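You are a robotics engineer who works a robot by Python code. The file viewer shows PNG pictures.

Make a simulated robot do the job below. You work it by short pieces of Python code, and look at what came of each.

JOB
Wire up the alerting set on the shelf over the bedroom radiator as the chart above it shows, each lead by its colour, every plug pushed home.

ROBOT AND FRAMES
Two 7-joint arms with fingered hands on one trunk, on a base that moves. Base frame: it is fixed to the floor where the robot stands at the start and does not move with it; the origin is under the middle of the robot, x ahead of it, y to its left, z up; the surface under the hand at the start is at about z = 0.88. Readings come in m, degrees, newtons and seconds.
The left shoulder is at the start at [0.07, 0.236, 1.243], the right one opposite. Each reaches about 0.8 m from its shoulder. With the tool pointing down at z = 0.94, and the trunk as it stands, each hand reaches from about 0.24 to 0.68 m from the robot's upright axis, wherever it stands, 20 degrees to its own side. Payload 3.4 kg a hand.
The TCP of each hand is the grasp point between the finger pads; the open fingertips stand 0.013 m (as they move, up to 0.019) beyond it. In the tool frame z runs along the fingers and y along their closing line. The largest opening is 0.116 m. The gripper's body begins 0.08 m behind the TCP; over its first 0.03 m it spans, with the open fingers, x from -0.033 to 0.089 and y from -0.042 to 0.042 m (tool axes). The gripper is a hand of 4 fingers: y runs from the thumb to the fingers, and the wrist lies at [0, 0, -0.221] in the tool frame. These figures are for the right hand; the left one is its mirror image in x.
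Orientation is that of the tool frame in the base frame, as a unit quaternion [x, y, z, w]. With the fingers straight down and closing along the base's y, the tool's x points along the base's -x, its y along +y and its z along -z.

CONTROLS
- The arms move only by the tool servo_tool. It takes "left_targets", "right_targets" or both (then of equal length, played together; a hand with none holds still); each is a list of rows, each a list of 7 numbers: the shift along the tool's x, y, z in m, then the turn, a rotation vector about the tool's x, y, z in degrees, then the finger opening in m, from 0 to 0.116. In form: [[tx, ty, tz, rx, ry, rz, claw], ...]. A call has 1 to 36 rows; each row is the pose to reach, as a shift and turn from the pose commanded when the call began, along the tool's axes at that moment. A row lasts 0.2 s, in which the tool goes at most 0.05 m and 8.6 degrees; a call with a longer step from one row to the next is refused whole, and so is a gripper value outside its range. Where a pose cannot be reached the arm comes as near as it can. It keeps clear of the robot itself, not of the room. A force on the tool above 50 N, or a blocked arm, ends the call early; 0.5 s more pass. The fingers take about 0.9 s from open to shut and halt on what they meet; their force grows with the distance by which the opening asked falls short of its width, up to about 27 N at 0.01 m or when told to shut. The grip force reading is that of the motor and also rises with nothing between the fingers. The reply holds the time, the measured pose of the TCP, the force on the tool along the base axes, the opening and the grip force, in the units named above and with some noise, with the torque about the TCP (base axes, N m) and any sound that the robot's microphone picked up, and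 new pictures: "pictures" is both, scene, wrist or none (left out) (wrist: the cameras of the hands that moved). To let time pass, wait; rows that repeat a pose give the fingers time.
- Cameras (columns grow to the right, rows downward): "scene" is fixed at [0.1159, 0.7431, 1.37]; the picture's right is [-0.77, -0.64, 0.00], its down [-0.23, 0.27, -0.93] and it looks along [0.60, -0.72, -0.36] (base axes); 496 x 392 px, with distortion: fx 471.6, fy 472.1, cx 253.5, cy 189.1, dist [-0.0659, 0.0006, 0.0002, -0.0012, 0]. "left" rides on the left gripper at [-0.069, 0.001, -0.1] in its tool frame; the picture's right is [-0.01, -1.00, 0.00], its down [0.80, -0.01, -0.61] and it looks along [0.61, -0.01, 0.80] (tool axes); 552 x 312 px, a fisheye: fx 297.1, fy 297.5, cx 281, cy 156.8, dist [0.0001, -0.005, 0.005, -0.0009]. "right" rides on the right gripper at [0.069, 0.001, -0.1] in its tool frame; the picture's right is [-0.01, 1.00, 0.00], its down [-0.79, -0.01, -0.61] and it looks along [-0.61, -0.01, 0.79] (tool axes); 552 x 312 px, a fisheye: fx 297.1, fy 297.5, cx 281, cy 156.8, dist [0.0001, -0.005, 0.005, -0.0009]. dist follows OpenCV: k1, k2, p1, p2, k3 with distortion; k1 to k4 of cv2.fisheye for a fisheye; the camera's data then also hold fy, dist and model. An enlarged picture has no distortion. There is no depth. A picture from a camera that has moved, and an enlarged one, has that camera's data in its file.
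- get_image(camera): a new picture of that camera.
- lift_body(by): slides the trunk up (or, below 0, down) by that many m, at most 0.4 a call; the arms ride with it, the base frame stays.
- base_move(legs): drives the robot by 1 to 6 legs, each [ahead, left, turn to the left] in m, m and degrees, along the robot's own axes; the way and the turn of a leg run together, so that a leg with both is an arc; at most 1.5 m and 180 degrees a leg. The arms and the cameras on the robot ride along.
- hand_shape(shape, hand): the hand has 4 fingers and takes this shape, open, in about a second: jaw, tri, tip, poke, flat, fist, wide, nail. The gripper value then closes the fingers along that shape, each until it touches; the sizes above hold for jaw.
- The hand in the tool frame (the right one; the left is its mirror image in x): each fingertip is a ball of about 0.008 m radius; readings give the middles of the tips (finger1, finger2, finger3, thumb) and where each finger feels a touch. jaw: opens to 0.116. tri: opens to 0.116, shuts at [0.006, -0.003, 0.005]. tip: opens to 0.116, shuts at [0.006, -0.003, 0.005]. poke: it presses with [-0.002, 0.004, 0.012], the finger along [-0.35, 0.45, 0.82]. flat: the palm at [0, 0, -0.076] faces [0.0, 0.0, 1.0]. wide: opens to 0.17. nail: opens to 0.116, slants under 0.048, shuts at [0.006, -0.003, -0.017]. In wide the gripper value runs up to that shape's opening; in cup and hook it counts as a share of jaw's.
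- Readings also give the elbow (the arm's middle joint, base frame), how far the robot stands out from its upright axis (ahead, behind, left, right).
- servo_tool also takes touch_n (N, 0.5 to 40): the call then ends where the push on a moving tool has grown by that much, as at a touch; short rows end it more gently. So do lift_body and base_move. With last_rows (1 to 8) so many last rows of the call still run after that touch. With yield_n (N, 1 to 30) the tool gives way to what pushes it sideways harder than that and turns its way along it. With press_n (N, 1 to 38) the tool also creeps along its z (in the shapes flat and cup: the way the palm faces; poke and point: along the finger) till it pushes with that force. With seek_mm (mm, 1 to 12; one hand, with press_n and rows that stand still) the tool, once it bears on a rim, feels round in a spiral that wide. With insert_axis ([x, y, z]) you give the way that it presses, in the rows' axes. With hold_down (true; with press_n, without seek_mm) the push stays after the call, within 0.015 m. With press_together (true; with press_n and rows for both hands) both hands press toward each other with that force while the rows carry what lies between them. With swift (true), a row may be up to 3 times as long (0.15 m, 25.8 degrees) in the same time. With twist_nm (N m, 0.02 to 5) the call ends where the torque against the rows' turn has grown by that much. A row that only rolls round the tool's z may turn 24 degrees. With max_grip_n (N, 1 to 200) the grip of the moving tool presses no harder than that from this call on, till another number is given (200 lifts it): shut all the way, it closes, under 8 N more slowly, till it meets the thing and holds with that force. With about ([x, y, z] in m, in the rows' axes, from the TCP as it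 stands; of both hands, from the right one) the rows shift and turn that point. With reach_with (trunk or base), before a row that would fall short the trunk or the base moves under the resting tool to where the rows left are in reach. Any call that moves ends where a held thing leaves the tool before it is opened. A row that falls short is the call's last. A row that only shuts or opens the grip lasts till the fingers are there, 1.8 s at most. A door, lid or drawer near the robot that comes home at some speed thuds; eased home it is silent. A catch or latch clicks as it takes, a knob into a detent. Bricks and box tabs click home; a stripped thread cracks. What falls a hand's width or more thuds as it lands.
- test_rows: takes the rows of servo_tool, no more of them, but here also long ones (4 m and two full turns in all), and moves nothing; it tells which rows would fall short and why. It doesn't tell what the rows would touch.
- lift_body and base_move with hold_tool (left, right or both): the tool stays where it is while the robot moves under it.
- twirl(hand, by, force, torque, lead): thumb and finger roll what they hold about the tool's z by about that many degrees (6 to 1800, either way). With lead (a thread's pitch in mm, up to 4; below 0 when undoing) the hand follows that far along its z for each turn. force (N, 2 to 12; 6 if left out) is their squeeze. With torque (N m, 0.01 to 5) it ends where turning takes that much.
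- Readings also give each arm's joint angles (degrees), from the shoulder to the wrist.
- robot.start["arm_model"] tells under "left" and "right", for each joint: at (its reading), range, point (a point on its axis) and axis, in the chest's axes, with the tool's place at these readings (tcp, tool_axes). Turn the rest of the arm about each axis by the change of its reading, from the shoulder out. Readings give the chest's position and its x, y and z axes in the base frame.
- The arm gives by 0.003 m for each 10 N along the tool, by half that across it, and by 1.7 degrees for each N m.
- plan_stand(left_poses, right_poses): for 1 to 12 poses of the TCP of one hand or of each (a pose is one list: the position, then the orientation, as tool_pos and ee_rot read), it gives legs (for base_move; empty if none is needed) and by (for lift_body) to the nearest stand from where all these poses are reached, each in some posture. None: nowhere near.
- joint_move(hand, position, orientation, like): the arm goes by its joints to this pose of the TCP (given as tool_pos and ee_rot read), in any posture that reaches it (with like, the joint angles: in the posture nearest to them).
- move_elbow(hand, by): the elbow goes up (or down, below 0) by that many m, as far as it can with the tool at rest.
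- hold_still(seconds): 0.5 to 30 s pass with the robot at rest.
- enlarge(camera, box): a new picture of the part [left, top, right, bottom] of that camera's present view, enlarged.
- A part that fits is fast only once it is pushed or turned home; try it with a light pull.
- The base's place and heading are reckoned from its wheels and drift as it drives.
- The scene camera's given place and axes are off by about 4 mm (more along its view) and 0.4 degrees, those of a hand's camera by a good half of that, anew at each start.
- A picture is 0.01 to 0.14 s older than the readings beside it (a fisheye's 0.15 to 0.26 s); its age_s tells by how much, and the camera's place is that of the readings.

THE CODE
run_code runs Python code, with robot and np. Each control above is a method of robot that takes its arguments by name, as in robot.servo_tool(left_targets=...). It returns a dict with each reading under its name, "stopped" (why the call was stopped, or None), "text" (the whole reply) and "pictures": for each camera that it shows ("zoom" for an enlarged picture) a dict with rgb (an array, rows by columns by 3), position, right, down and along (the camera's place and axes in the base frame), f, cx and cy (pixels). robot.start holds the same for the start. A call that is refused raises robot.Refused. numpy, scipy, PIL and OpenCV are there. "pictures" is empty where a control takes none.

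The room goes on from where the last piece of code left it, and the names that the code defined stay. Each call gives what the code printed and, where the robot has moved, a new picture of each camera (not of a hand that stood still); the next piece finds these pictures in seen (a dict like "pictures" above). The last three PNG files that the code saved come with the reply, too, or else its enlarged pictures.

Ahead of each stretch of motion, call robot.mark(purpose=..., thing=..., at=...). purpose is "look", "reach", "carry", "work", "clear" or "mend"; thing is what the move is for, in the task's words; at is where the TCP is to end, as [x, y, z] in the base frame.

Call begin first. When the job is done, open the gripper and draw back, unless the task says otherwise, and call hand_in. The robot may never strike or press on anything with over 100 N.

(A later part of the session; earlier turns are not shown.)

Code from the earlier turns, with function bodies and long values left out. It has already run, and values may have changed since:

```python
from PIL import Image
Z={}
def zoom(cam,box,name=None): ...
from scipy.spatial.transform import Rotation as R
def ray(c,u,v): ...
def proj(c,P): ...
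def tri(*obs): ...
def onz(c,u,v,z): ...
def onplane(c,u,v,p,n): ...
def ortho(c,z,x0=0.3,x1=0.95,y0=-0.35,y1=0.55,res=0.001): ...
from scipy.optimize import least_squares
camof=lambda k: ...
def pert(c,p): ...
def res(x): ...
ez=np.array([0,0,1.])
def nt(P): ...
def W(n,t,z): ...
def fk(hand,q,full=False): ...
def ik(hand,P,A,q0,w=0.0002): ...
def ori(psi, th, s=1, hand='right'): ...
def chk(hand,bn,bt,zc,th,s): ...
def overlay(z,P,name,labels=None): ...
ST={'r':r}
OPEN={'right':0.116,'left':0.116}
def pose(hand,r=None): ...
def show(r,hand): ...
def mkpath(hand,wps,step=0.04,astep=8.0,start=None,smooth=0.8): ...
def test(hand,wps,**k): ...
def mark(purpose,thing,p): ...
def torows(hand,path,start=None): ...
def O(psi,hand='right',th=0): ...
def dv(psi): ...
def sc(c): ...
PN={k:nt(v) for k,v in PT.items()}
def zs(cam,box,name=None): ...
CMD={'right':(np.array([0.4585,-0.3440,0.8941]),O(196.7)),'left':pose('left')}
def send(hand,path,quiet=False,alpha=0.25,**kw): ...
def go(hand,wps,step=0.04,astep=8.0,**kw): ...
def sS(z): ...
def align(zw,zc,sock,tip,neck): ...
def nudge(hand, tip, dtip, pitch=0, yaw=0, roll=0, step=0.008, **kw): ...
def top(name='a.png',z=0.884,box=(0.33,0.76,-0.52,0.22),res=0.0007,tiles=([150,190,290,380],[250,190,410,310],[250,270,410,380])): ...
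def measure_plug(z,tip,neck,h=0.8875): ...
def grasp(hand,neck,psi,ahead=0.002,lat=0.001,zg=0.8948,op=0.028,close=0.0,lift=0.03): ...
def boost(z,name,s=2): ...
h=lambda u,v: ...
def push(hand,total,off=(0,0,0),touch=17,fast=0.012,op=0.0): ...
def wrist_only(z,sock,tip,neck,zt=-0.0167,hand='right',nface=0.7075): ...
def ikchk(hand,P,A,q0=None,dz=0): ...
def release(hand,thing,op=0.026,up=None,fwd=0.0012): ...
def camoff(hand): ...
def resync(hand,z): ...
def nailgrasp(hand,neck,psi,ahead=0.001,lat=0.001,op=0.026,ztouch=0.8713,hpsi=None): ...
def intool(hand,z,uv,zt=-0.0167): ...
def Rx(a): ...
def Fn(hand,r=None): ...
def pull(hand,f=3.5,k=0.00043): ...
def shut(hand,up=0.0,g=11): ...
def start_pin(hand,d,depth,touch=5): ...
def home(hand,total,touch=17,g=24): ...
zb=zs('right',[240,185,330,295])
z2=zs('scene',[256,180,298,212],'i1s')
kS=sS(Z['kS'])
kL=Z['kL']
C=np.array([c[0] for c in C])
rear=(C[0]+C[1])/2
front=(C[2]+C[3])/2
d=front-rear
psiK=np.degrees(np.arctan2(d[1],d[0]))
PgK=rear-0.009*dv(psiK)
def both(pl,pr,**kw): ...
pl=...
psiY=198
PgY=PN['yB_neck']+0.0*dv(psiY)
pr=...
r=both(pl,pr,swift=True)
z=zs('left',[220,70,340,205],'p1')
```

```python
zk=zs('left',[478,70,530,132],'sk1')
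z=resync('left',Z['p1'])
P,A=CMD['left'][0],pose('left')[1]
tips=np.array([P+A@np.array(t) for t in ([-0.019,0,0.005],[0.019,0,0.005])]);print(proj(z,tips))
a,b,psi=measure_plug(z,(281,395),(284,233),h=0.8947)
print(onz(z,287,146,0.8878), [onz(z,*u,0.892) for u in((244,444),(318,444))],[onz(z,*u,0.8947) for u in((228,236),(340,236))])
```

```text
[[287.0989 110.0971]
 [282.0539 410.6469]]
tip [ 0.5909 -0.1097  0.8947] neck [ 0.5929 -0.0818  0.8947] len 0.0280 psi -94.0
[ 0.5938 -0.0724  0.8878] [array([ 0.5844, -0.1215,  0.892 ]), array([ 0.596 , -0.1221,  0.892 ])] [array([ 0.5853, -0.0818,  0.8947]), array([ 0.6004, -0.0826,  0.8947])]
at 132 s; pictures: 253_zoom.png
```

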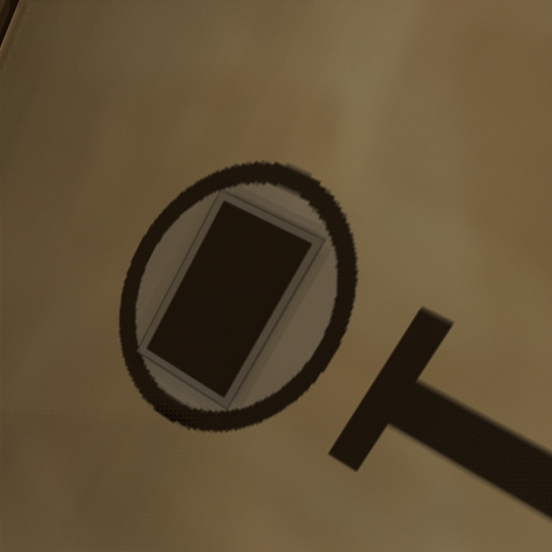

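```python
q=[onplane(Z['sk1'],*u,[0.7075,0,0],np.array([1.,0,0])) for u in((225,202),(313,241),(225,398),(146,349))];print(np.array(q),np.mean(q,0))
def jawgrasp(hand,rear,psi,op=0.026,lat=-0.002,ztouch=0.894,back=0.0095):
    A=O(psi,hand);Pg=rear-back*dv(psi)+lat*A[:,1];Pg[2]=ztouch+0.006
    path=mkpath(hand,[(Pg+[0,0,0.012],A,op),(Pg,A,op)],step=0.006,astep=4,start=CMD[hand])
    path+=[(Pg-[0,0,0.0015*i],A,op) for i in range(1,9)]
    return send(hand,path,touch_n=3.5)
mark('reach','black lead plug',[0.595,-0.072,0.894])
r=jawgrasp('left',b,psi)
if r['stopped'] and abs(pose('left')[0][2]-0.894)<0.003:
    r=shut('left',g=12)
z=zs('left',[200,90,360,230],'p3')
```

```text
[[ 0.7075 -0.0496  0.9126]
 [ 0.7075 -0.0493  0.9215]
 [ 0.7075 -0.0628  0.9216]
 [ 0.7075 -0.0629  0.9124]] [ 0.7075 -0.0561  0.917 ]
t 135.8 stopped stopped in row 15 (left hand): the force on the tool changed by as much as was asked; the commanded pose now lies on the row's line, as far along as the tool got | left P [ 0.5961 -0.0719  0.8942] z [ 0.002  0.001 -1.   ] y [-0.998  0.065 -0.002] F [0.2 1.2 0.8] T [ 0.01 -0.01  0.05] open 0.0258 grip 0.0
   tips [[-0.0187, 0.0201, 0.0053], [0.0186, 0.0204, 0.0055], [0.0185, -0.0207, 0.005], [-0.0191, -0.0203, 0.0044]] q [84.7, 17.6, -104.4, 78.3, -92.0, 73.4, 57.9] chest z 1.237
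    ['left_touch: [-, -, [0.0198, -0.0233, 0.0146], [-0.0173, -0.023, 0.0134]]', "left joints allow a turn about the tool's z of: [230.0, -110.0]", "stopped in row 15 (left hand): the force on the tool changed by as much as was asked; the commanded pose now lies on the row's line, as far along as the tool got"]
   meas-cmd mm [0.6 0.5 6.2] deg [ 0.06 -0.1   0.28]
t 136.8 stopped None | left P [ 0.5959 -0.0723  0.8947] z [ 0.002  0.001 -1.   ] y [-0.998  0.068 -0.002] F [ 1.  -0.4  4.6] T [ 0.08 -0.1  -0.03] open 0.0013 grip 0.0
   tips [[-0.0188, 0.0097, 0.0049], [0.0197, 0.0156, 0.0046], [0.0191, -0.0145, 0.0052], [-0.0195, -0.0065, 0.0045]] q [84.7, 17.6, -104.3, 78.3, -92.0, 73.4, 57.8] chest z 1.2371
    ['left_mean force: [0.45, 0.27, 2.49]', 'left_touch: [-, [0.0186, 0.0085, 0.005], [0.0195, -0.0076, 0.0055], [-0.0189, -0.0081, 0.0157]]', 'right_mean force: [-0.08, -0.03, 0.06]', "left joints allow a turn about the tool's z of: [230.0, -110.0]"]
   meas-cmd mm [-0.1 -0.4  0.5] deg [ 0.04 -0.06  0.01]
at 137 s; pictures: scene, left, 256_zoom.png
```

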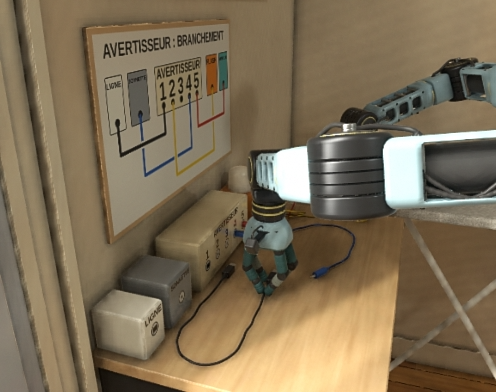

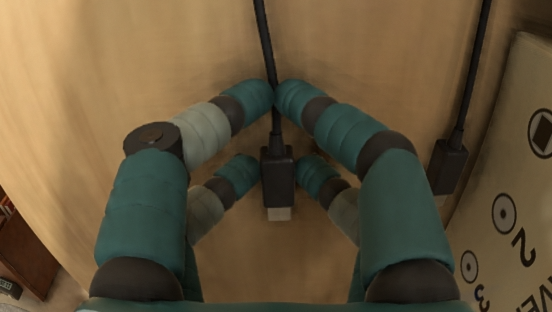

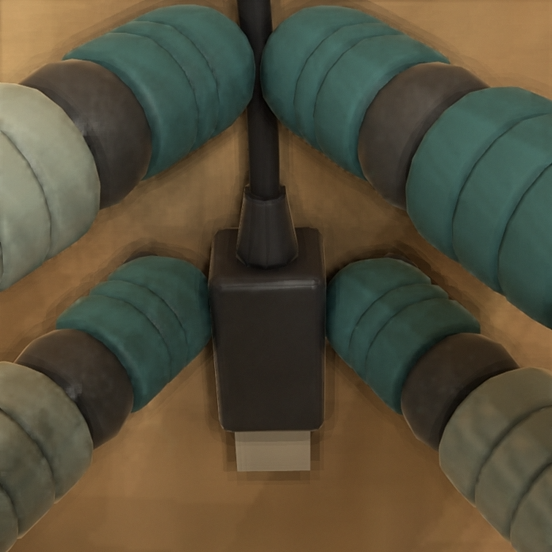

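```python
Pc,Ac=CMD['left']
r=send('left',[(Pc+[0,0,0.0006],Ac,0.0)]*3,alpha=0.3)
z=zs('left',[200,90,360,230],'p3')
```

```text
t 138.9 stopped None | left P [ 0.5949 -0.0718  0.895 ] z [ 0.001  0.003 -1.   ] y [-0.998  0.068 -0.   ] F [ 0.7 -0.9  1.6] T [0.02 0.   0.01] open 0.0 grip 11.8
   tips [[-0.0193, 0.0077, 0.0057], [0.0193, 0.0141, 0.0043], [0.0193, -0.013, 0.0052], [-0.0176, -0.0049, 0.0061]] q [84.8, 17.6, -104.3, 78.4, -91.9, 73.5, 57.8] chest z 1.237
    ['left_mean force: [1.18, -0.01, 1.78]', 'left_touch: [-, [0.018, 0.0081, 0.0048], [0.019, -0.0079, 0.0049], -]', 'right_mean force: [0.44, -0.08, -0.16]', "left joints allow a turn about the tool's z of: [230.0, -110.0]"]
   meas-cmd mm [-1.2  0.3  0. ] deg [0.12 0.02 0.01]
at 139 s; pictures: scene, 259_zoom.png
```

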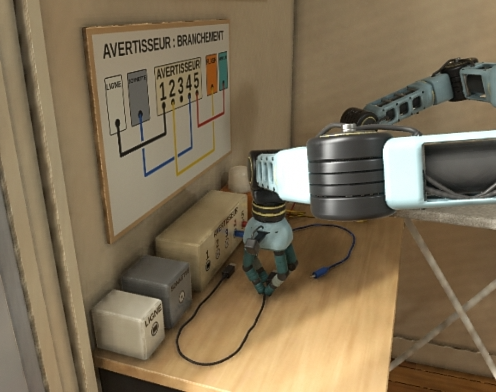

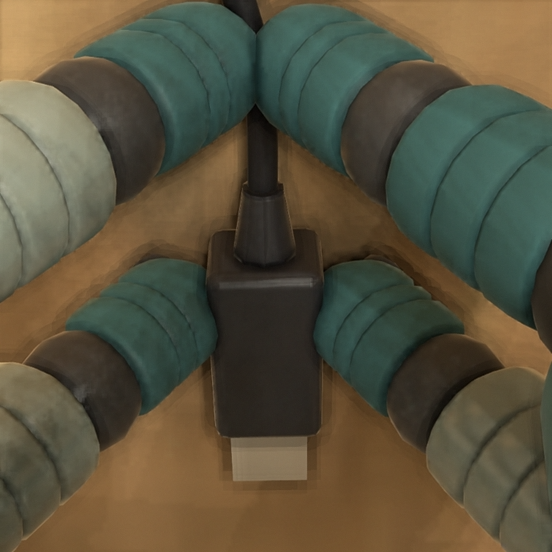

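```python
Pc,Ac=CMD['left'];Af=O(0,'left');Pf=np.array([0.7075-0.011-0.0505,0.1441,0.928])
wp=[(Pc+[0,0,0.016],Ac,0.0),([0.582,0.0,0.948],O(-55,'left'),0.0),([0.595,0.11,0.942],O(-12,'left'),0.0),(Pf+[-0.018,0,0.001],Af,0.0),(Pf,Af,0.0)]
path=mkpath('left',wp,0.02,7,start=CMD['left']);print(len(path),Pf,robot.test_rows(left_targets=torows('left',path,CMD['left']))['text'][:200])
mark('carry','black lead plug to LIGNE',Pf)
r=send('left',path,alpha=0.3)
z=zs('left',[220,125,340,255],'i1')
z2=zs('scene',[140,295,215,350],'i1s');boost(z2,'a.png');boost(z,'b.png')
```

```text
17 [0.646  0.1441 0.928 ] every row is in reach
left fingertips at the last pose, as now bent (base frame): [[0.535, 0.353, 0.921], [0.573, 0.362, 0.923], [0.563, 0.387, 0.922], [0.531, 0.366, 0.921]]
t 142.8 stopped None | left P [0.646  0.1453 0.9249] z [-0.002  0.002 -1.   ] y [-0.004 -1.    -0.002] F [ 1.1 -0.3  0.6] T [-0.02  0.02  0.  ] open 0.0 grip 12.4
   tips [[-0.0193, 0.0077, 0.0057], [0.0193, 0.0141, 0.0043], [0.0193, -0.013, 0.0052], [-0.0176, -0.0049, 0.0061]] q [88.7, 43.2, -103.8, 76.3, -87.4, 75.4, 122.6] chest z 1.2347
    ['left_touch: [-, [0.0185, 0.0079, 0.0048], [0.0187, -0.008, 0.0047], -]', "left joints allow a turn about the tool's z of: [290.0, -50.0]"]
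   meas-cmd mm [-0.   1.2 -3.1] deg [ 0.13  0.09 -0.21]
at 143 s; pictures: scene, left, a.png, b.png
```

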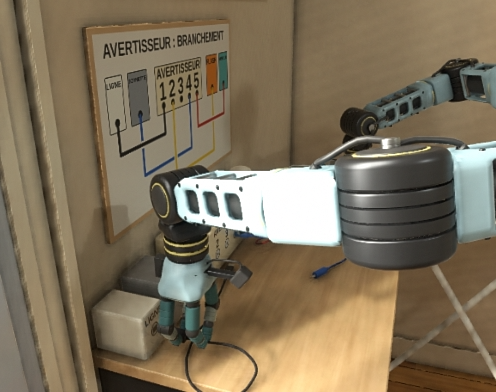

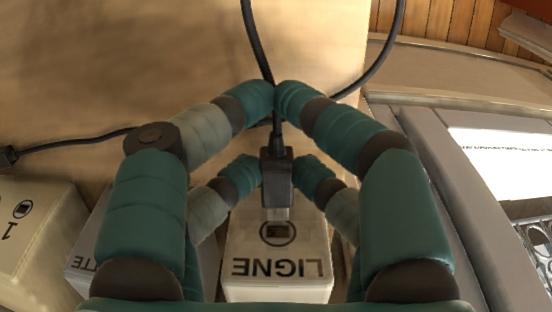

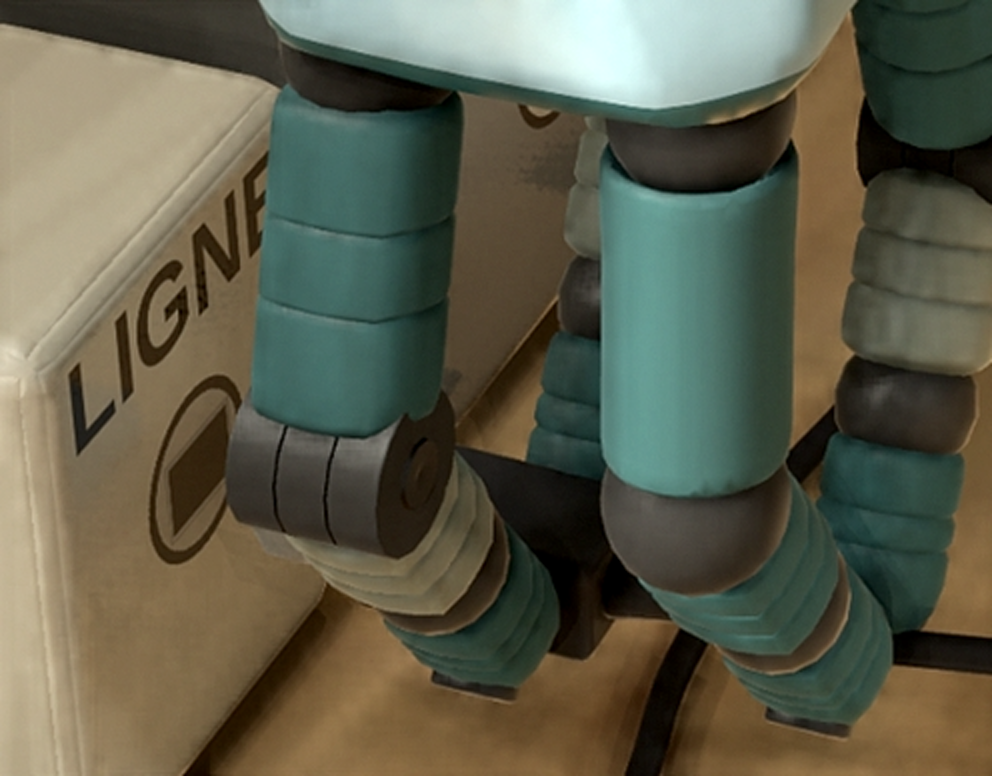

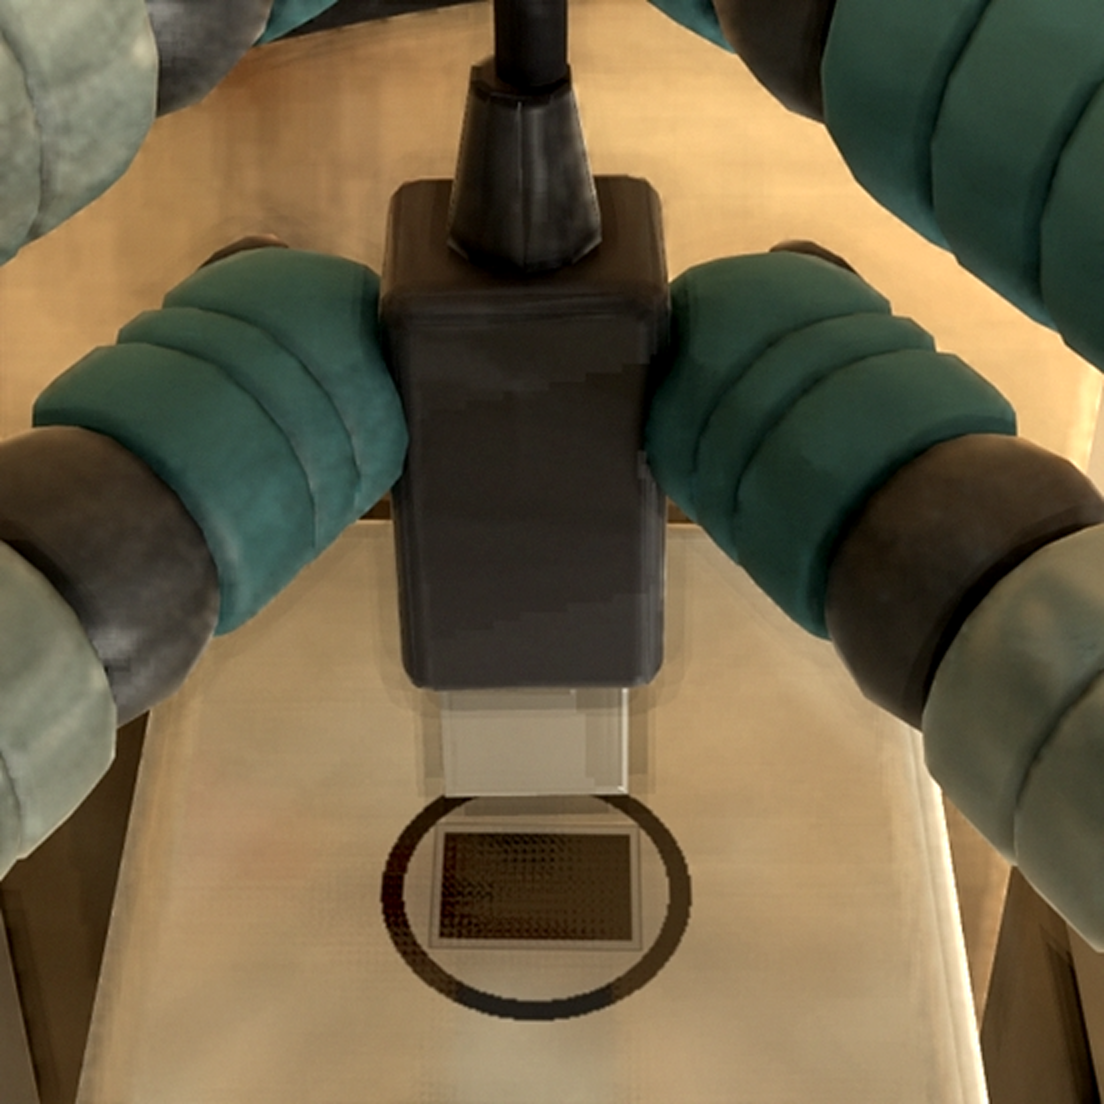

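```python
zt=resync_z=dict(Z['p1'])
# heights from the scene picture of the plug on the shelf
pl_n=np.array([1.,0,0])
for nm,uv,n_ in(('rear top',(779,449),0.586),('rear bot',(777,521),0.586),('head top',(857,333),0.5853),('head bot',(857,384),0.5853)):
    print(nm,onplane(kS,*h(*uv),[n_,0,0],pl_n))
ztop,zbot,zax,zhead=0.8947,0.8807,0.8877,0.8917
feat0=[((244,444),zhead),((318,444),zhead),((281.5,396),ztop),((284,238),ztop),((285.5,189),zbot),((287,146),zax),((227,240),ztop-0.001),((341,240),ztop-0.001),((230,388),ztop-0.001),((333.5,388),ztop-0.001)]
M0=np.array([onz(zt,*uv,zz) for uv,zz in feat0])
o=(M0[0]+M0[1])/2;o[2]=zax;dd=o-M0[5];dd/=np.linalg.norm(dd);B=np.stack([dd,np.cross(ez,dd),ez],1)
Mk=(M0-o)@B;print(Mk*1000)
def fitplug(z,uvs,P0,idx=None):
    idx=list(range(len(uvs))) if idx is None else idx
    def f(x):
        X=x[:3]+R.from_euler('ZYX',x[3:],degrees=True).apply(Mk[idx]);return np.r_[(proj(z,X)-np.array(uvs)).ravel(),x[5]*0.3]
    s=least_squares(f,np.r_[P0,0,0,0],x_scale=[1e-3]*3+[1]*3);print('fit tip',s.x[:3],'yaw %.1f pitch(up) %.1f roll %.1f'%(s.x[3],-s.x[4],s.x[5]),'rms',np.sqrt(np.mean(s.fun**2)).round(2));return s.x
z=Z['i1']
uv=[h(*p) for p in((445,796),(628,794),(533,687),(524,305),(522,179),(520,78),(381,312),(668,310),(402,668),(664,666))]
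xk=fitplug(z,uv,[0.697,0.144,0.92])
Ssc=sS(Z['i1s']);S_,e=tri((z,*h(537,887)),(Ssc,*h(197,471)));print('sock tri',S_,e)
# ring size from the earlier triangulated pictures
ringR=np.linalg.norm(onplane(z,*h(381,893),S_,pl_n)-onplane(z,*h(692,893),S_,pl_n))/2;print('ring r',ringR)
print([onplane(z,*h(*u),S_,pl_n)-S_ for u in((445,834),(630,834),(632,941),(440,939))])
print('sock-tip',(S_-xk[:3])*1000,'cam',z['position'],pose('left')[0])
```

```text
rear top [ 0.586  -0.0797  0.8967]
rear bot [ 0.586  -0.0793  0.8847]
head top [ 0.5853 -0.1199  0.8936]
head bot [ 0.5853 -0.1205  0.8843]
[[  0.1027  -5.821    4.    ]
 [ -0.1027   5.821    4.    ]
 [-12.1645  -0.1163   7.    ]
 [-39.6162  -0.2281   7.    ]
 [-39.3305   0.0015  -7.    ]
 [-49.764    0.       0.    ]
 [-38.5566  -7.9661   6.    ]
 [-38.8209   7.5418   6.    ]
 [-12.7562  -7.8206   6.    ]
 [-13.0261   7.6346   6.    ]]
fit tip [0.6986 0.145  0.9191] yaw 0.8 pitch(up) 4.2 roll -0.9 rms 1.1
sock tri [0.7063 0.1454 0.9227] [1.0, 1.0]
ring r 0.010141361569131724
[array([ 0.    , -0.0065, -0.0031]), array([ 0.    ,  0.0059, -0.0032]), array([0.    , 0.0058, 0.0054]), array([ 0.    , -0.0064,  0.0053])]
sock-tip [7.7675 0.364  3.5699] cam [0.5782 0.1461 1.025 ] [0.646  0.1453 0.9249]
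at 143 s; pictures: none, as the robot has not moved
```

```python
z5=zs('scene',[155,322,195,348],'k5');boost(z5,'a.png')
z6=zs('scene',[213,258,243,284],'k6');boost(z6,'b.png')
```

```text
at 143 s; pictures: a.png, b.png
```

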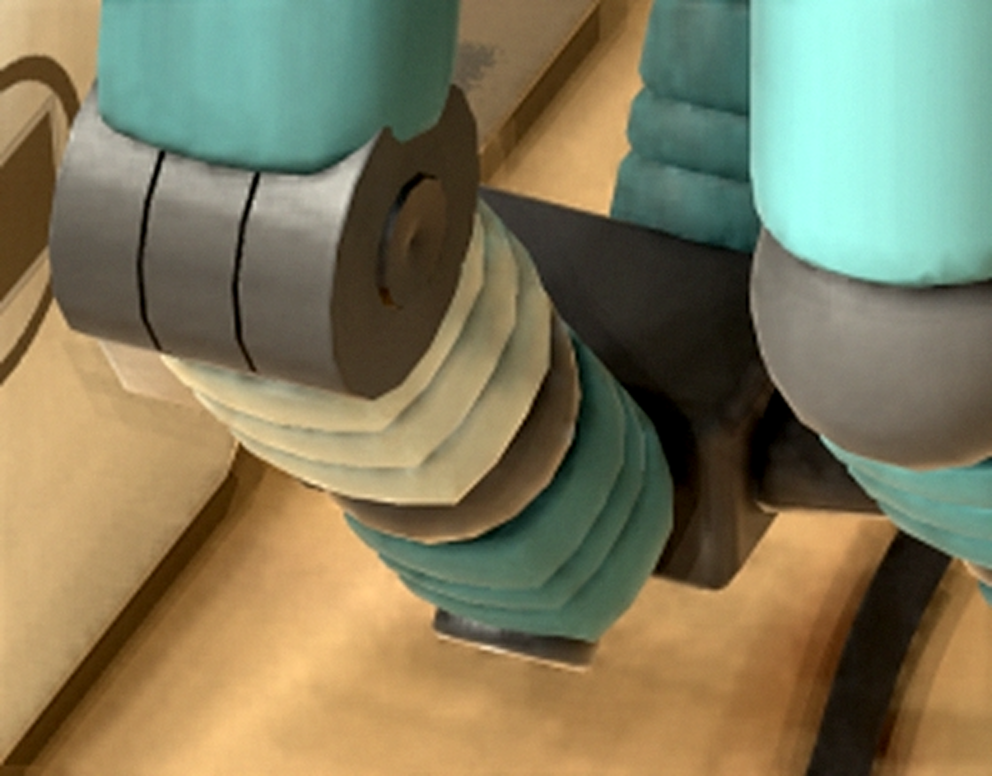

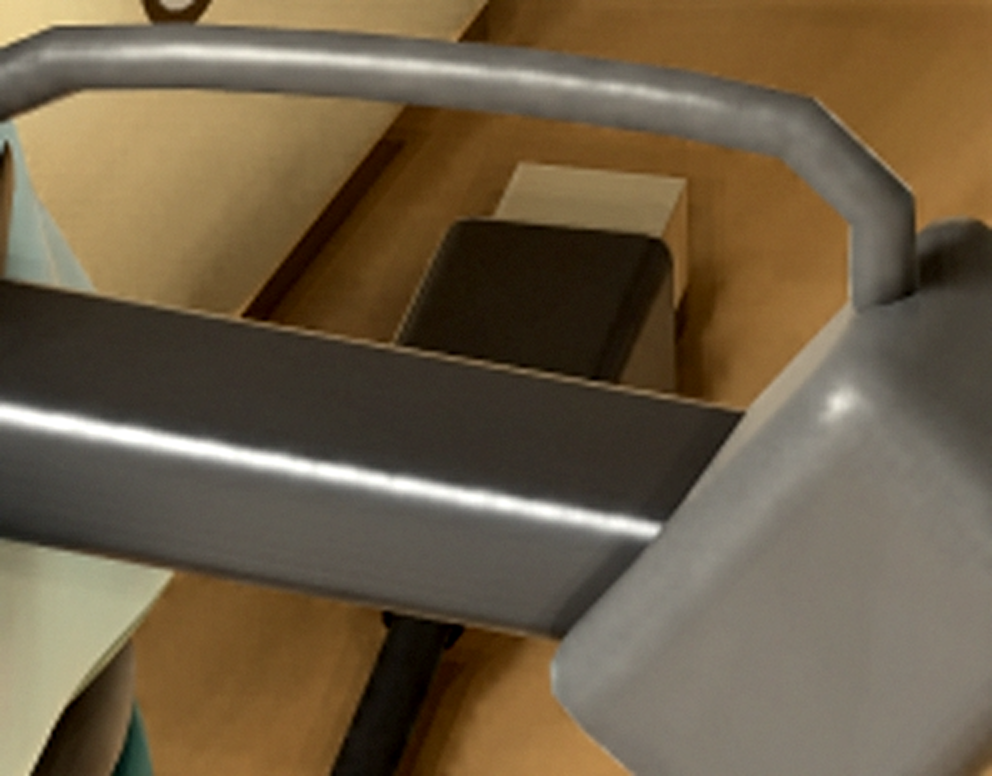

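```python
k5=sS(Z['k5']);Xc,e=tri((z,*h(648,181)),(k5,*h(719,587)));print(Xc,e)
Rk=R.from_euler('ZYX',xk[3:],degrees=True)
print('model corner',xk[:3]+Rk.apply([-0.0393,0.0068,-0.007]))
# same corner of the plug when it lay on the shelf, scene only
print('head chamfer bottom',onplane(k5,*h(125,390),[0,xk[1]+0.0058,0],np.array([0,1.,0])),'top',onplane(k5,*h(101,342),[0,xk[1]+0.0058,0],np.array([0,1.,0])))
print('socket by scene at same t',onplane(Ssc,*h(197,471),[0,0.1452,0],np.array([0,1.,0])))
print('corner by scene',onplane(k5,*h(719,587),[0,xk[1]+0.0062,0],np.array([0,1.,0])))
for uv in((483,188),(752,252)):print('top right edge',onplane(k5,*h(*uv),[0,xk[1]-0.0075,0],np.array([0,1.,0])))
```

```text
[0.6554 0.1513 0.9139] [1.1, 1.1]
model corner [0.6598 0.1511 0.9092]
head chamfer bottom [0.6944 0.1508 0.9171] top [0.6957 0.1508 0.9203]
socket by scene at same t [0.706  0.1452 0.9216]
corner by scene [0.6547 0.1512 0.9131]
top right edge [0.6765 0.1375 0.9266]
top right edge [0.6585 0.1375 0.9263]
at 143 s; pictures: none, as the robot has not moved
```

```python
mark('work','black lead plug into LIGNE',[0.668,0.145,0.927])
Tk=np.array([0.6965,0.145,0.9205])
r=nudge('left',Tk,[0.008,0.0001,0.0005],pitch=-2.2,yaw=-0.7,alpha=0)
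z=zs('left',[238,170,322,255],'i1')
z2=zs('scene',[145,308,195,348],'i1s');boost(z2,'a.png');boost(z,'b.png')
```

```text
t 143.9 stopped None | left P [0.6535 0.1447 0.9296] z [-0.039 -0.003 -0.999] y [-0.012 -1.     0.003] F [ 0.4 -0.1 -0.1] T [0.01 0.04 0.02] open 0.0 grip 12.0
   tips [[-0.0193, 0.0077, 0.0057], [0.0193, 0.0141, 0.0043], [0.0193, -0.013, 0.0052], [-0.0176, -0.0049, 0.0061]] q [88.5, 40.1, -103.0, 70.3, -85.1, 78.1, 119.0] chest z 1.2347
    ['left_touch: [-, [0.018, 0.008, 0.0065], [0.0196, -0.0085, 0.0049], -]', "left joints allow a turn about the tool's z of: [290.0, -50.0]"]
   meas-cmd mm [-0.7 -0.5  0.1] deg [-0.21  0.02  0.09]
at 144 s; pictures: scene, left, a.png, b.png
```

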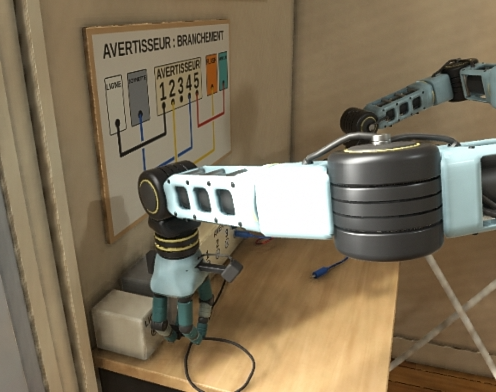

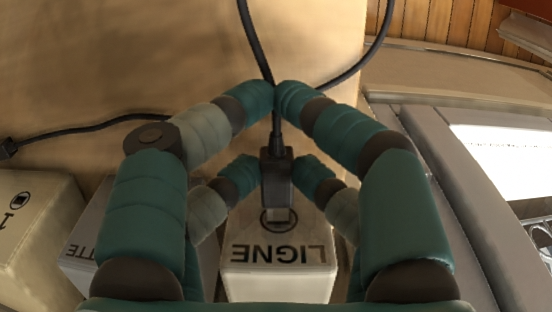

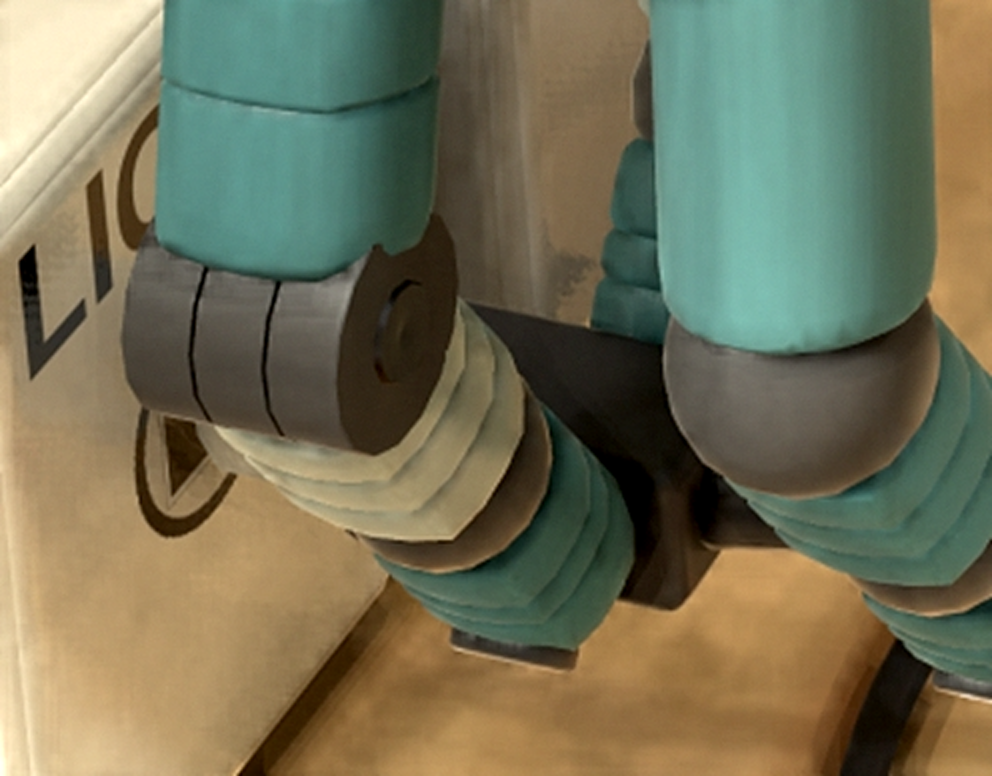

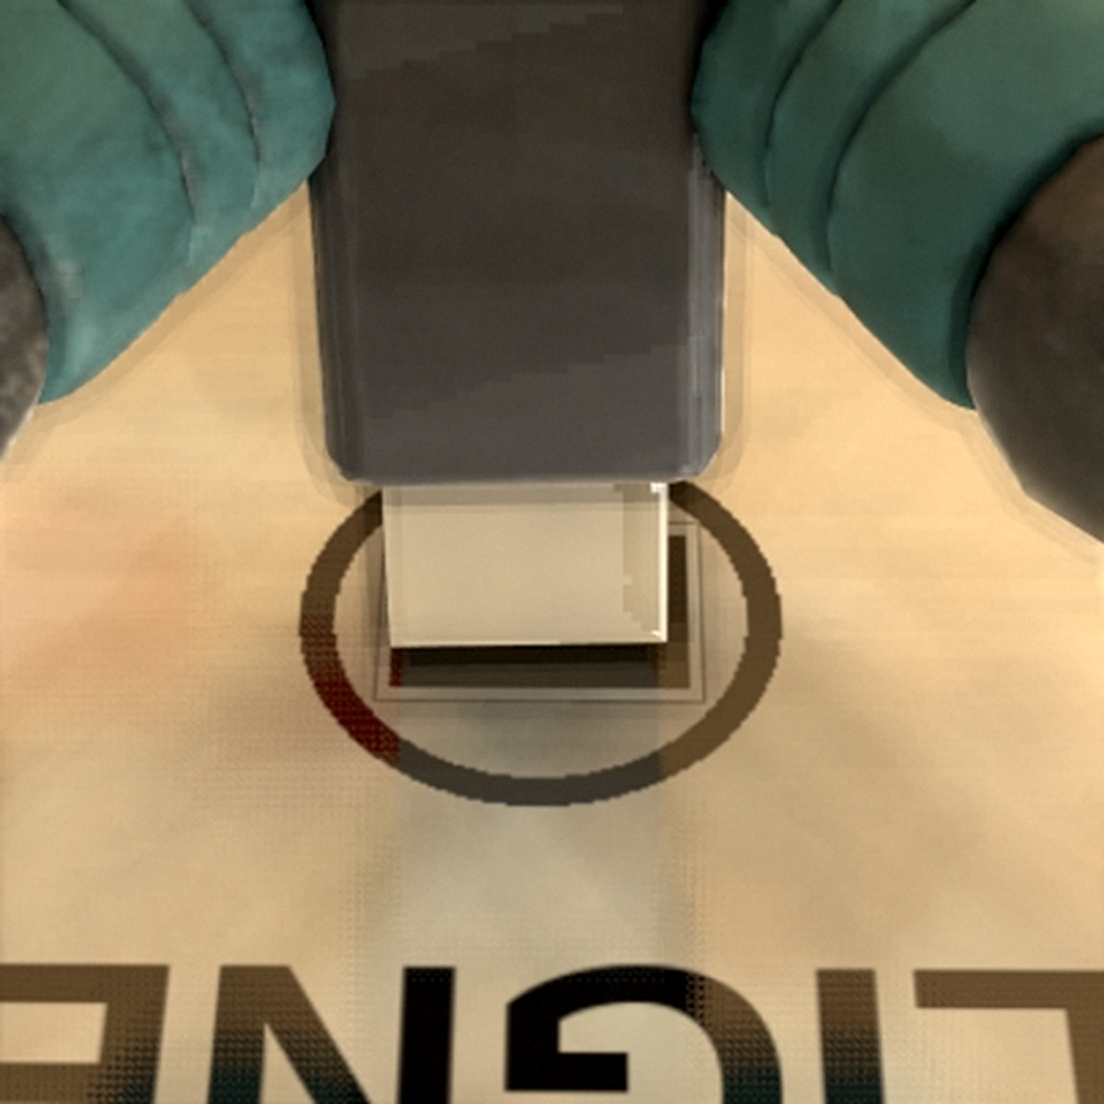

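```python
Pc,Ac=CMD['left'];Pm=pose('left')[0];Tk=Pm+Ac@np.array([0.0505,0,0.0065])
Rm=(R.from_euler('z',-0.4,degrees=True)*R.from_euler('x',0.9,degrees=True)).as_matrix()
dP=Tk+Rm@(Pm-Tk)-Pm+np.array([0,0.00045,-0.0001]);A1=Rm@Ac;P0=Pm.copy()
path=[(Pc+dP,A1,0.0)]+[(Pc+dP+[0.0012*i,0,0],A1,0.0) for i in range(1,9)]
r=send('left',path,touch_n=4.5,alpha=0);print('advance',(pose('left')[0]-P0)*1000)
z=zs('left',[238,160,322,245],'i1')
z2=zs('scene',[145,308,195,348],'i1s');boost(z2,'a.png');boost(z,'b.png')
```

```text
t 146.1 stopped None | left P [0.6636 0.1457 0.9278] z [-0.04   0.014 -0.999] y [-0.018 -1.    -0.013] F [-3.6 -0.5 -0.5] T [ 0.    0.06 -0.04] open 0.0 grip 12.2
   tips [[-0.0193, 0.0077, 0.0057], [0.0193, 0.0141, 0.0043], [0.0193, -0.013, 0.0052], [-0.0176, -0.0049, 0.0061]] q [88.1, 37.4, -103.1, 66.2, -85.3, 78.7, 117.2] chest z 1.2347
    ['left_touch: [-, [0.0188, 0.0077, 0.005], [0.0188, -0.0084, 0.0053], -]', "left joints allow a turn about the tool's z of: [280.0, -50.0]"]
   meas-cmd mm [-0.3 -0.1 -1.6] deg [-0.17  0.07  0.13]
advance [10.0562  1.0165 -1.8   ]
at 146 s; pictures: scene, left, a.png, b.png
```

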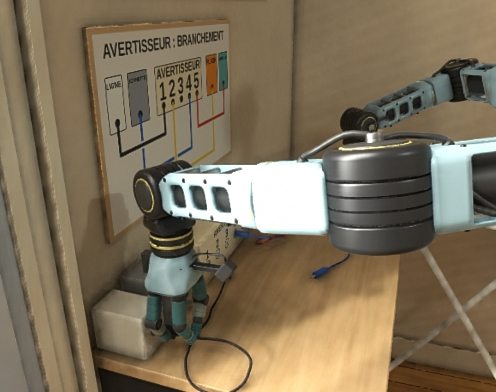

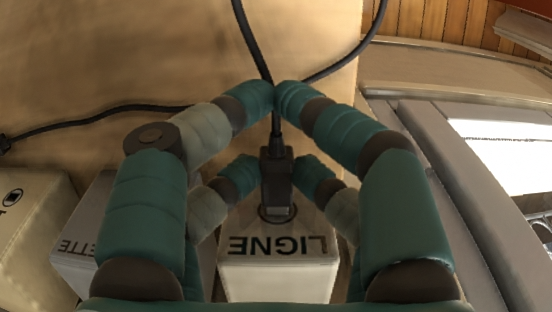

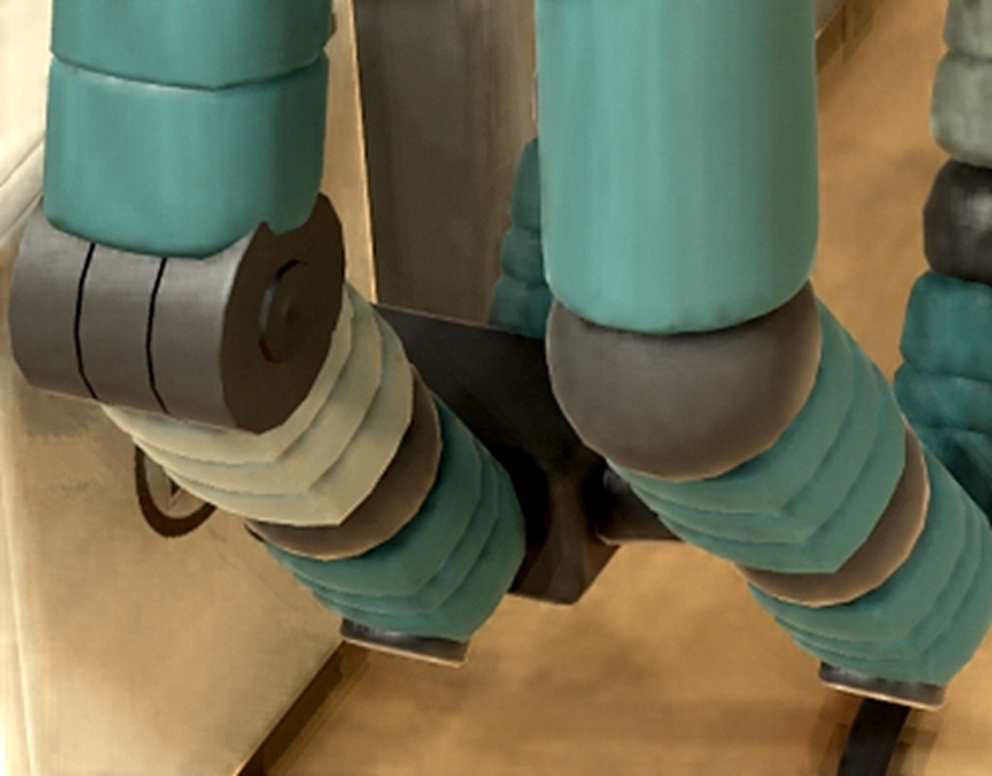

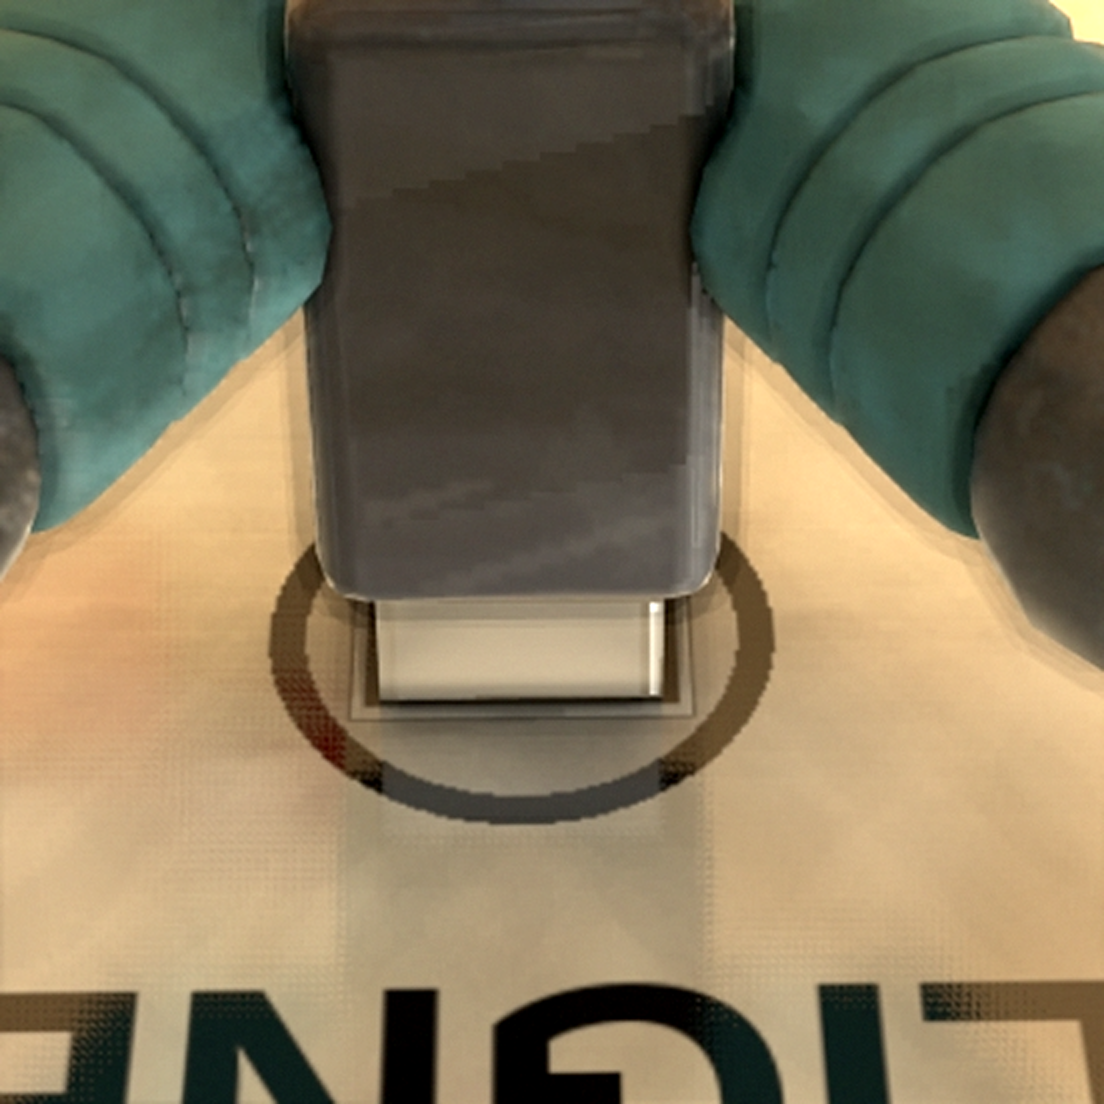

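```python
r=home('left',0.0145,g=24)
z=zs('left',[238,160,322,245],'i1')
if 'snap' in r['text'] or 'click' in r['text']:
    r=pull('left')
zb=zs('left',[238,160,322,245])
Image.fromarray(np.hstack([z['rgb'],zb['rgb']])).save('b.png')
```

```text
t 149.3 stopped stopped in row 12 (left hand): the force on the tool changed by as much as was asked; the commanded pose now lies on the row's line, as far along as the tool got | left P [0.6698 0.1462 0.9281] z [-0.05   0.016 -0.999] y [-0.024 -1.    -0.015] F [-10.2  -0.4   0. ] T [0.01 0.04 0.02] open 0.0 grip 23.9
   tips [[-0.0187, 0.0076, 0.0064], [0.0191, 0.0127, 0.0041], [0.0192, -0.0116, 0.0031], [-0.0169, -0.005, 0.0051]] q [87.4, 34.6, -102.7, 61.1, -84.6, 79.6, 114.7] chest z 1.2344
    ['left_touch: [-, [0.0179, 0.0082, 0.0036], [0.0186, -0.0083, 0.0043], -]', "left joints allow a turn about the tool's z of: [280.0, -50.0]", 'heard: snap', "stopped in row 12 (left hand): the force on the tool changed by as much as was asked; the commanded pose now lies on the row's line, as far along as the tool got"]
   meas-cmd mm [-8.6  0.4 -1.3] deg [-0.07  0.64 -0.22]
advance mm [6.2 0.5 0.3]
t 149.9 stopped None | left P [0.6685 0.1452 0.928 ] z [-0.038  0.012 -0.999] y [-0.024 -1.    -0.011] F [ 2.4  0.3 -1.8] T [ 0.01 -0.01 -0.01] open 0.0 grip 24.0
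   tips [[-0.0187, 0.0076, 0.0064], [0.0191, 0.0127, 0.0041], [0.0192, -0.0116, 0.0031], [-0.0169, -0.005, 0.0051]] q [87.9, 36.6, -102.7, 64.6, -85.1, 78.8, 116.2] chest z 1.2339
    ['left_touch: [-, [0.018, 0.0083, 0.0037], [0.0193, -0.0078, 0.0044], -]', "left joints allow a turn about the tool's z of: [280.0, -50.0]"]
   meas-cmd mm [ 4.6 -1.  -0.1] deg [-0.29 -0.27 -0.13]
back 5.9 mm, moved [-1.3 -1.  -0.1] F [ 2.3561  0.262  -1.8   ]
at 150 s; pictures: scene, left, b.png
```

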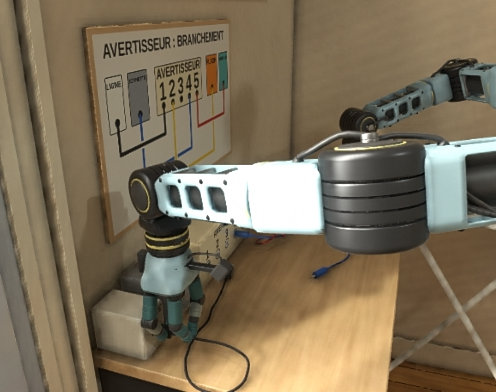

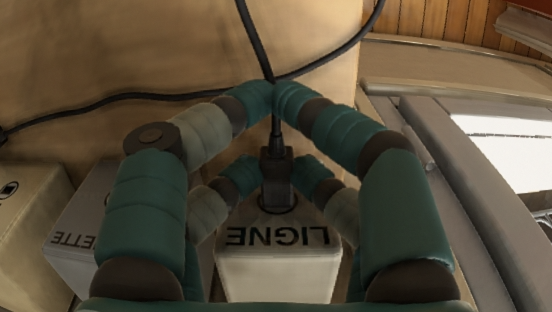

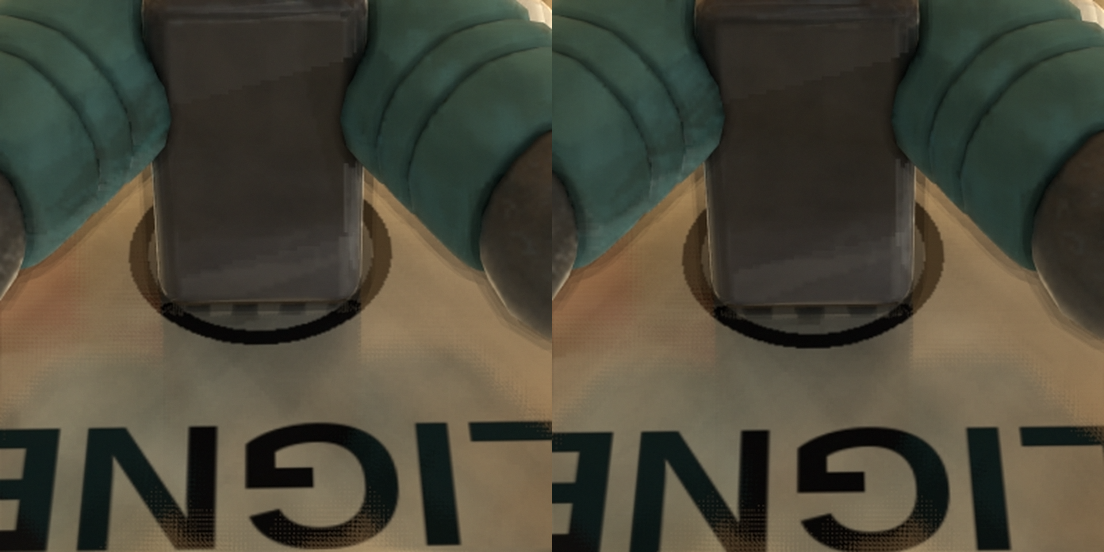

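```python
r=release('left','black lead plug in LIGNE',op=0.028);print(r['stopped'],r['left_contact_force'],r['left_opening'])
mark('reach','black lead, other plug',[0.631,-0.076,0.897])
wp=[([0.615,0.11,0.972],O(-15,'left'),0.04),([0.605,0.0,0.965],O(-70,'left'),0.09),([0.624,-0.074,0.935],O(-91,'left'),0.116)]
path=mkpath('left',wp,0.028,8,start=CMD['left']);print(len(path),robot.test_rows(left_targets=torows('left',path,CMD['left']))['text'][:200])
r=send('left',path,alpha=0.5)
z=zs('left',[330,40,520,240],'p1')
z2=zs('scene',[195,215,285,300],'p1s')
z3=zs('scene',[135,290,265,392])
```

```text
None [-0.1, -0.5, -0.8] 0.0309
13 every row is in reach
left fingertips at the last pose, as now bent (base frame): [[0.583, 0.167, 0.932], [0.597, 0.132, 0.932], [0.64, 0.148, 0.932], [0.626, 0.182, 0.932]]
t 155.1 stopped None | left P [ 0.6268 -0.0775  0.9347] z [ 0.001 -0.002 -1.   ] y [-1.     0.016 -0.001] F [ 0.   0.6 -0.5] T [-0.01 -0.04 -0.02] open 0.1152 grip 0.1
   tips [[-0.0191, 0.0656, 0.0047], [0.019, 0.0659, 0.0039], [0.0191, -0.0658, 0.0053], [-0.0173, -0.0661, 0.0048]] q [87.2, 14.6, -100.5, 70.4, -88.9, 78.3, 55.0] chest z 1.236
    ["left joints allow a turn about the tool's z of: [220.0, -120.0]"]
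   meas-cmd mm [ 2.8 -3.5 -0.3] deg [-0.1  -0.06  0.06]
at 155 s; pictures: scene, left, 284_zoom.png, 285_zoom.png, 286_zoom.png
```

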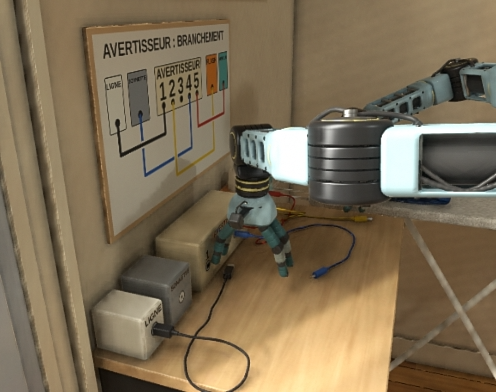

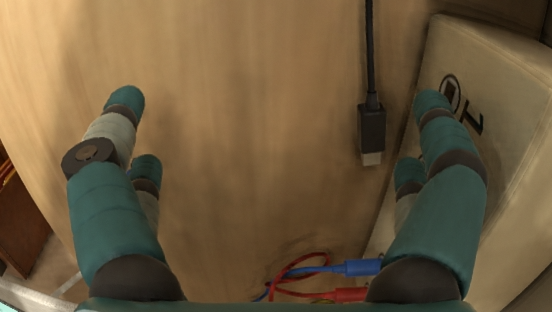

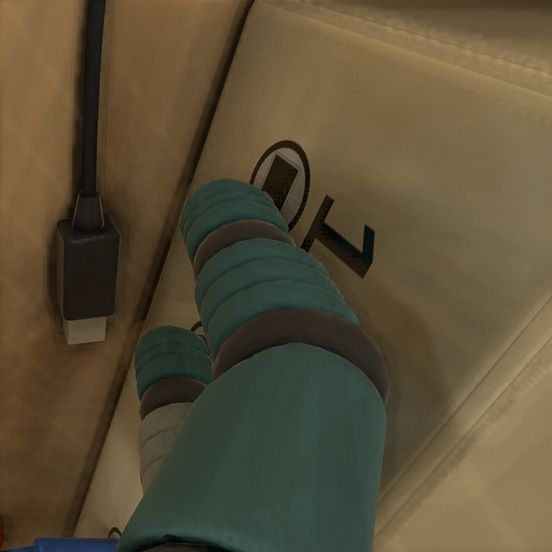

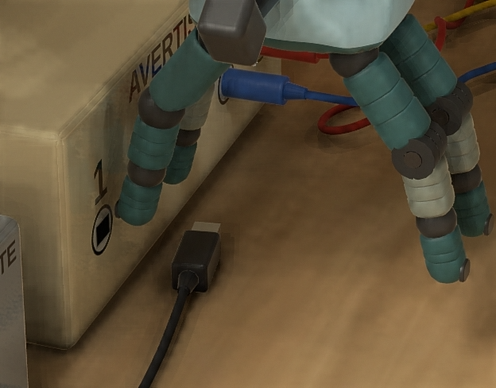

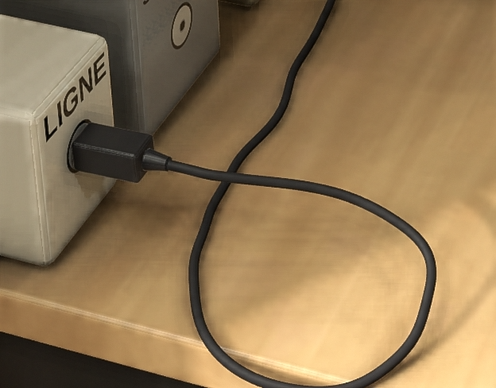

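```python
z=Z['p1'];zc=sS(Z['p1s'])
for nm,a_,b_ in(('rear wall',(120,234),(173,264)),('rear robot',(63,236),(208,268)),('front wall',(116,315),(185,230)),('front robot',(63,319),(220,233)),('head wall',(106,341),(194,221)),('head robot',(68,343),(221,224)),('neck',(89,195),(184,291)),('sock1',(280,183),(102,230))):
    print(nm,*tri((z,*a_),(zc,*b_)))
P,A=pose('left');print([P+A@np.array(t) for t in r['left_fingertips']]);print(CMD['left'][0],z['position']-A@camoff('left'))
print('thumb tip by scene',onplane(zc,138,208,[0,-0.059,0],np.array([0,1.,0])),'nail',onplane(zc,114,208,[0,-0.059,0],np.array([0,1.,0])))
z4=zs('scene',[200,235,245,285]);boost(z4,'a.png')
```

```text
rear wall [ 0.6881 -0.0853  0.8908] [0.0, 0.0]
rear robot [ 0.6719 -0.0851  0.892 ] [0.1, 0.1]
front wall [ 0.6936 -0.1139  0.8905] [0.4, 0.4]
front robot [ 0.6769 -0.114   0.8921] [0.6, 0.6]
head wall [ 0.6939 -0.1262  0.8882] [0.7, 0.7]
head robot [ 0.6811 -0.1259  0.8893] [0.6, 0.6]
neck [ 0.6795 -0.0763  0.8844] [0.2, 0.2]
sock1 [ 0.7081 -0.0581  0.9186] [0.0, 0.0]
[array([ 0.5615, -0.0573,  0.9299]), array([ 0.5606, -0.0954,  0.9308]), array([ 0.6923, -0.0976,  0.9295]), array([ 0.6932, -0.0613,  0.9299])]
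[ 0.6254 -0.0757  0.9349] [ 0.6275 -0.0756  0.9356]
thumb tip by scene [ 0.6919 -0.059   0.9313] nail [ 0.7026 -0.059   0.9294]
at 155 s; pictures: a.png
```

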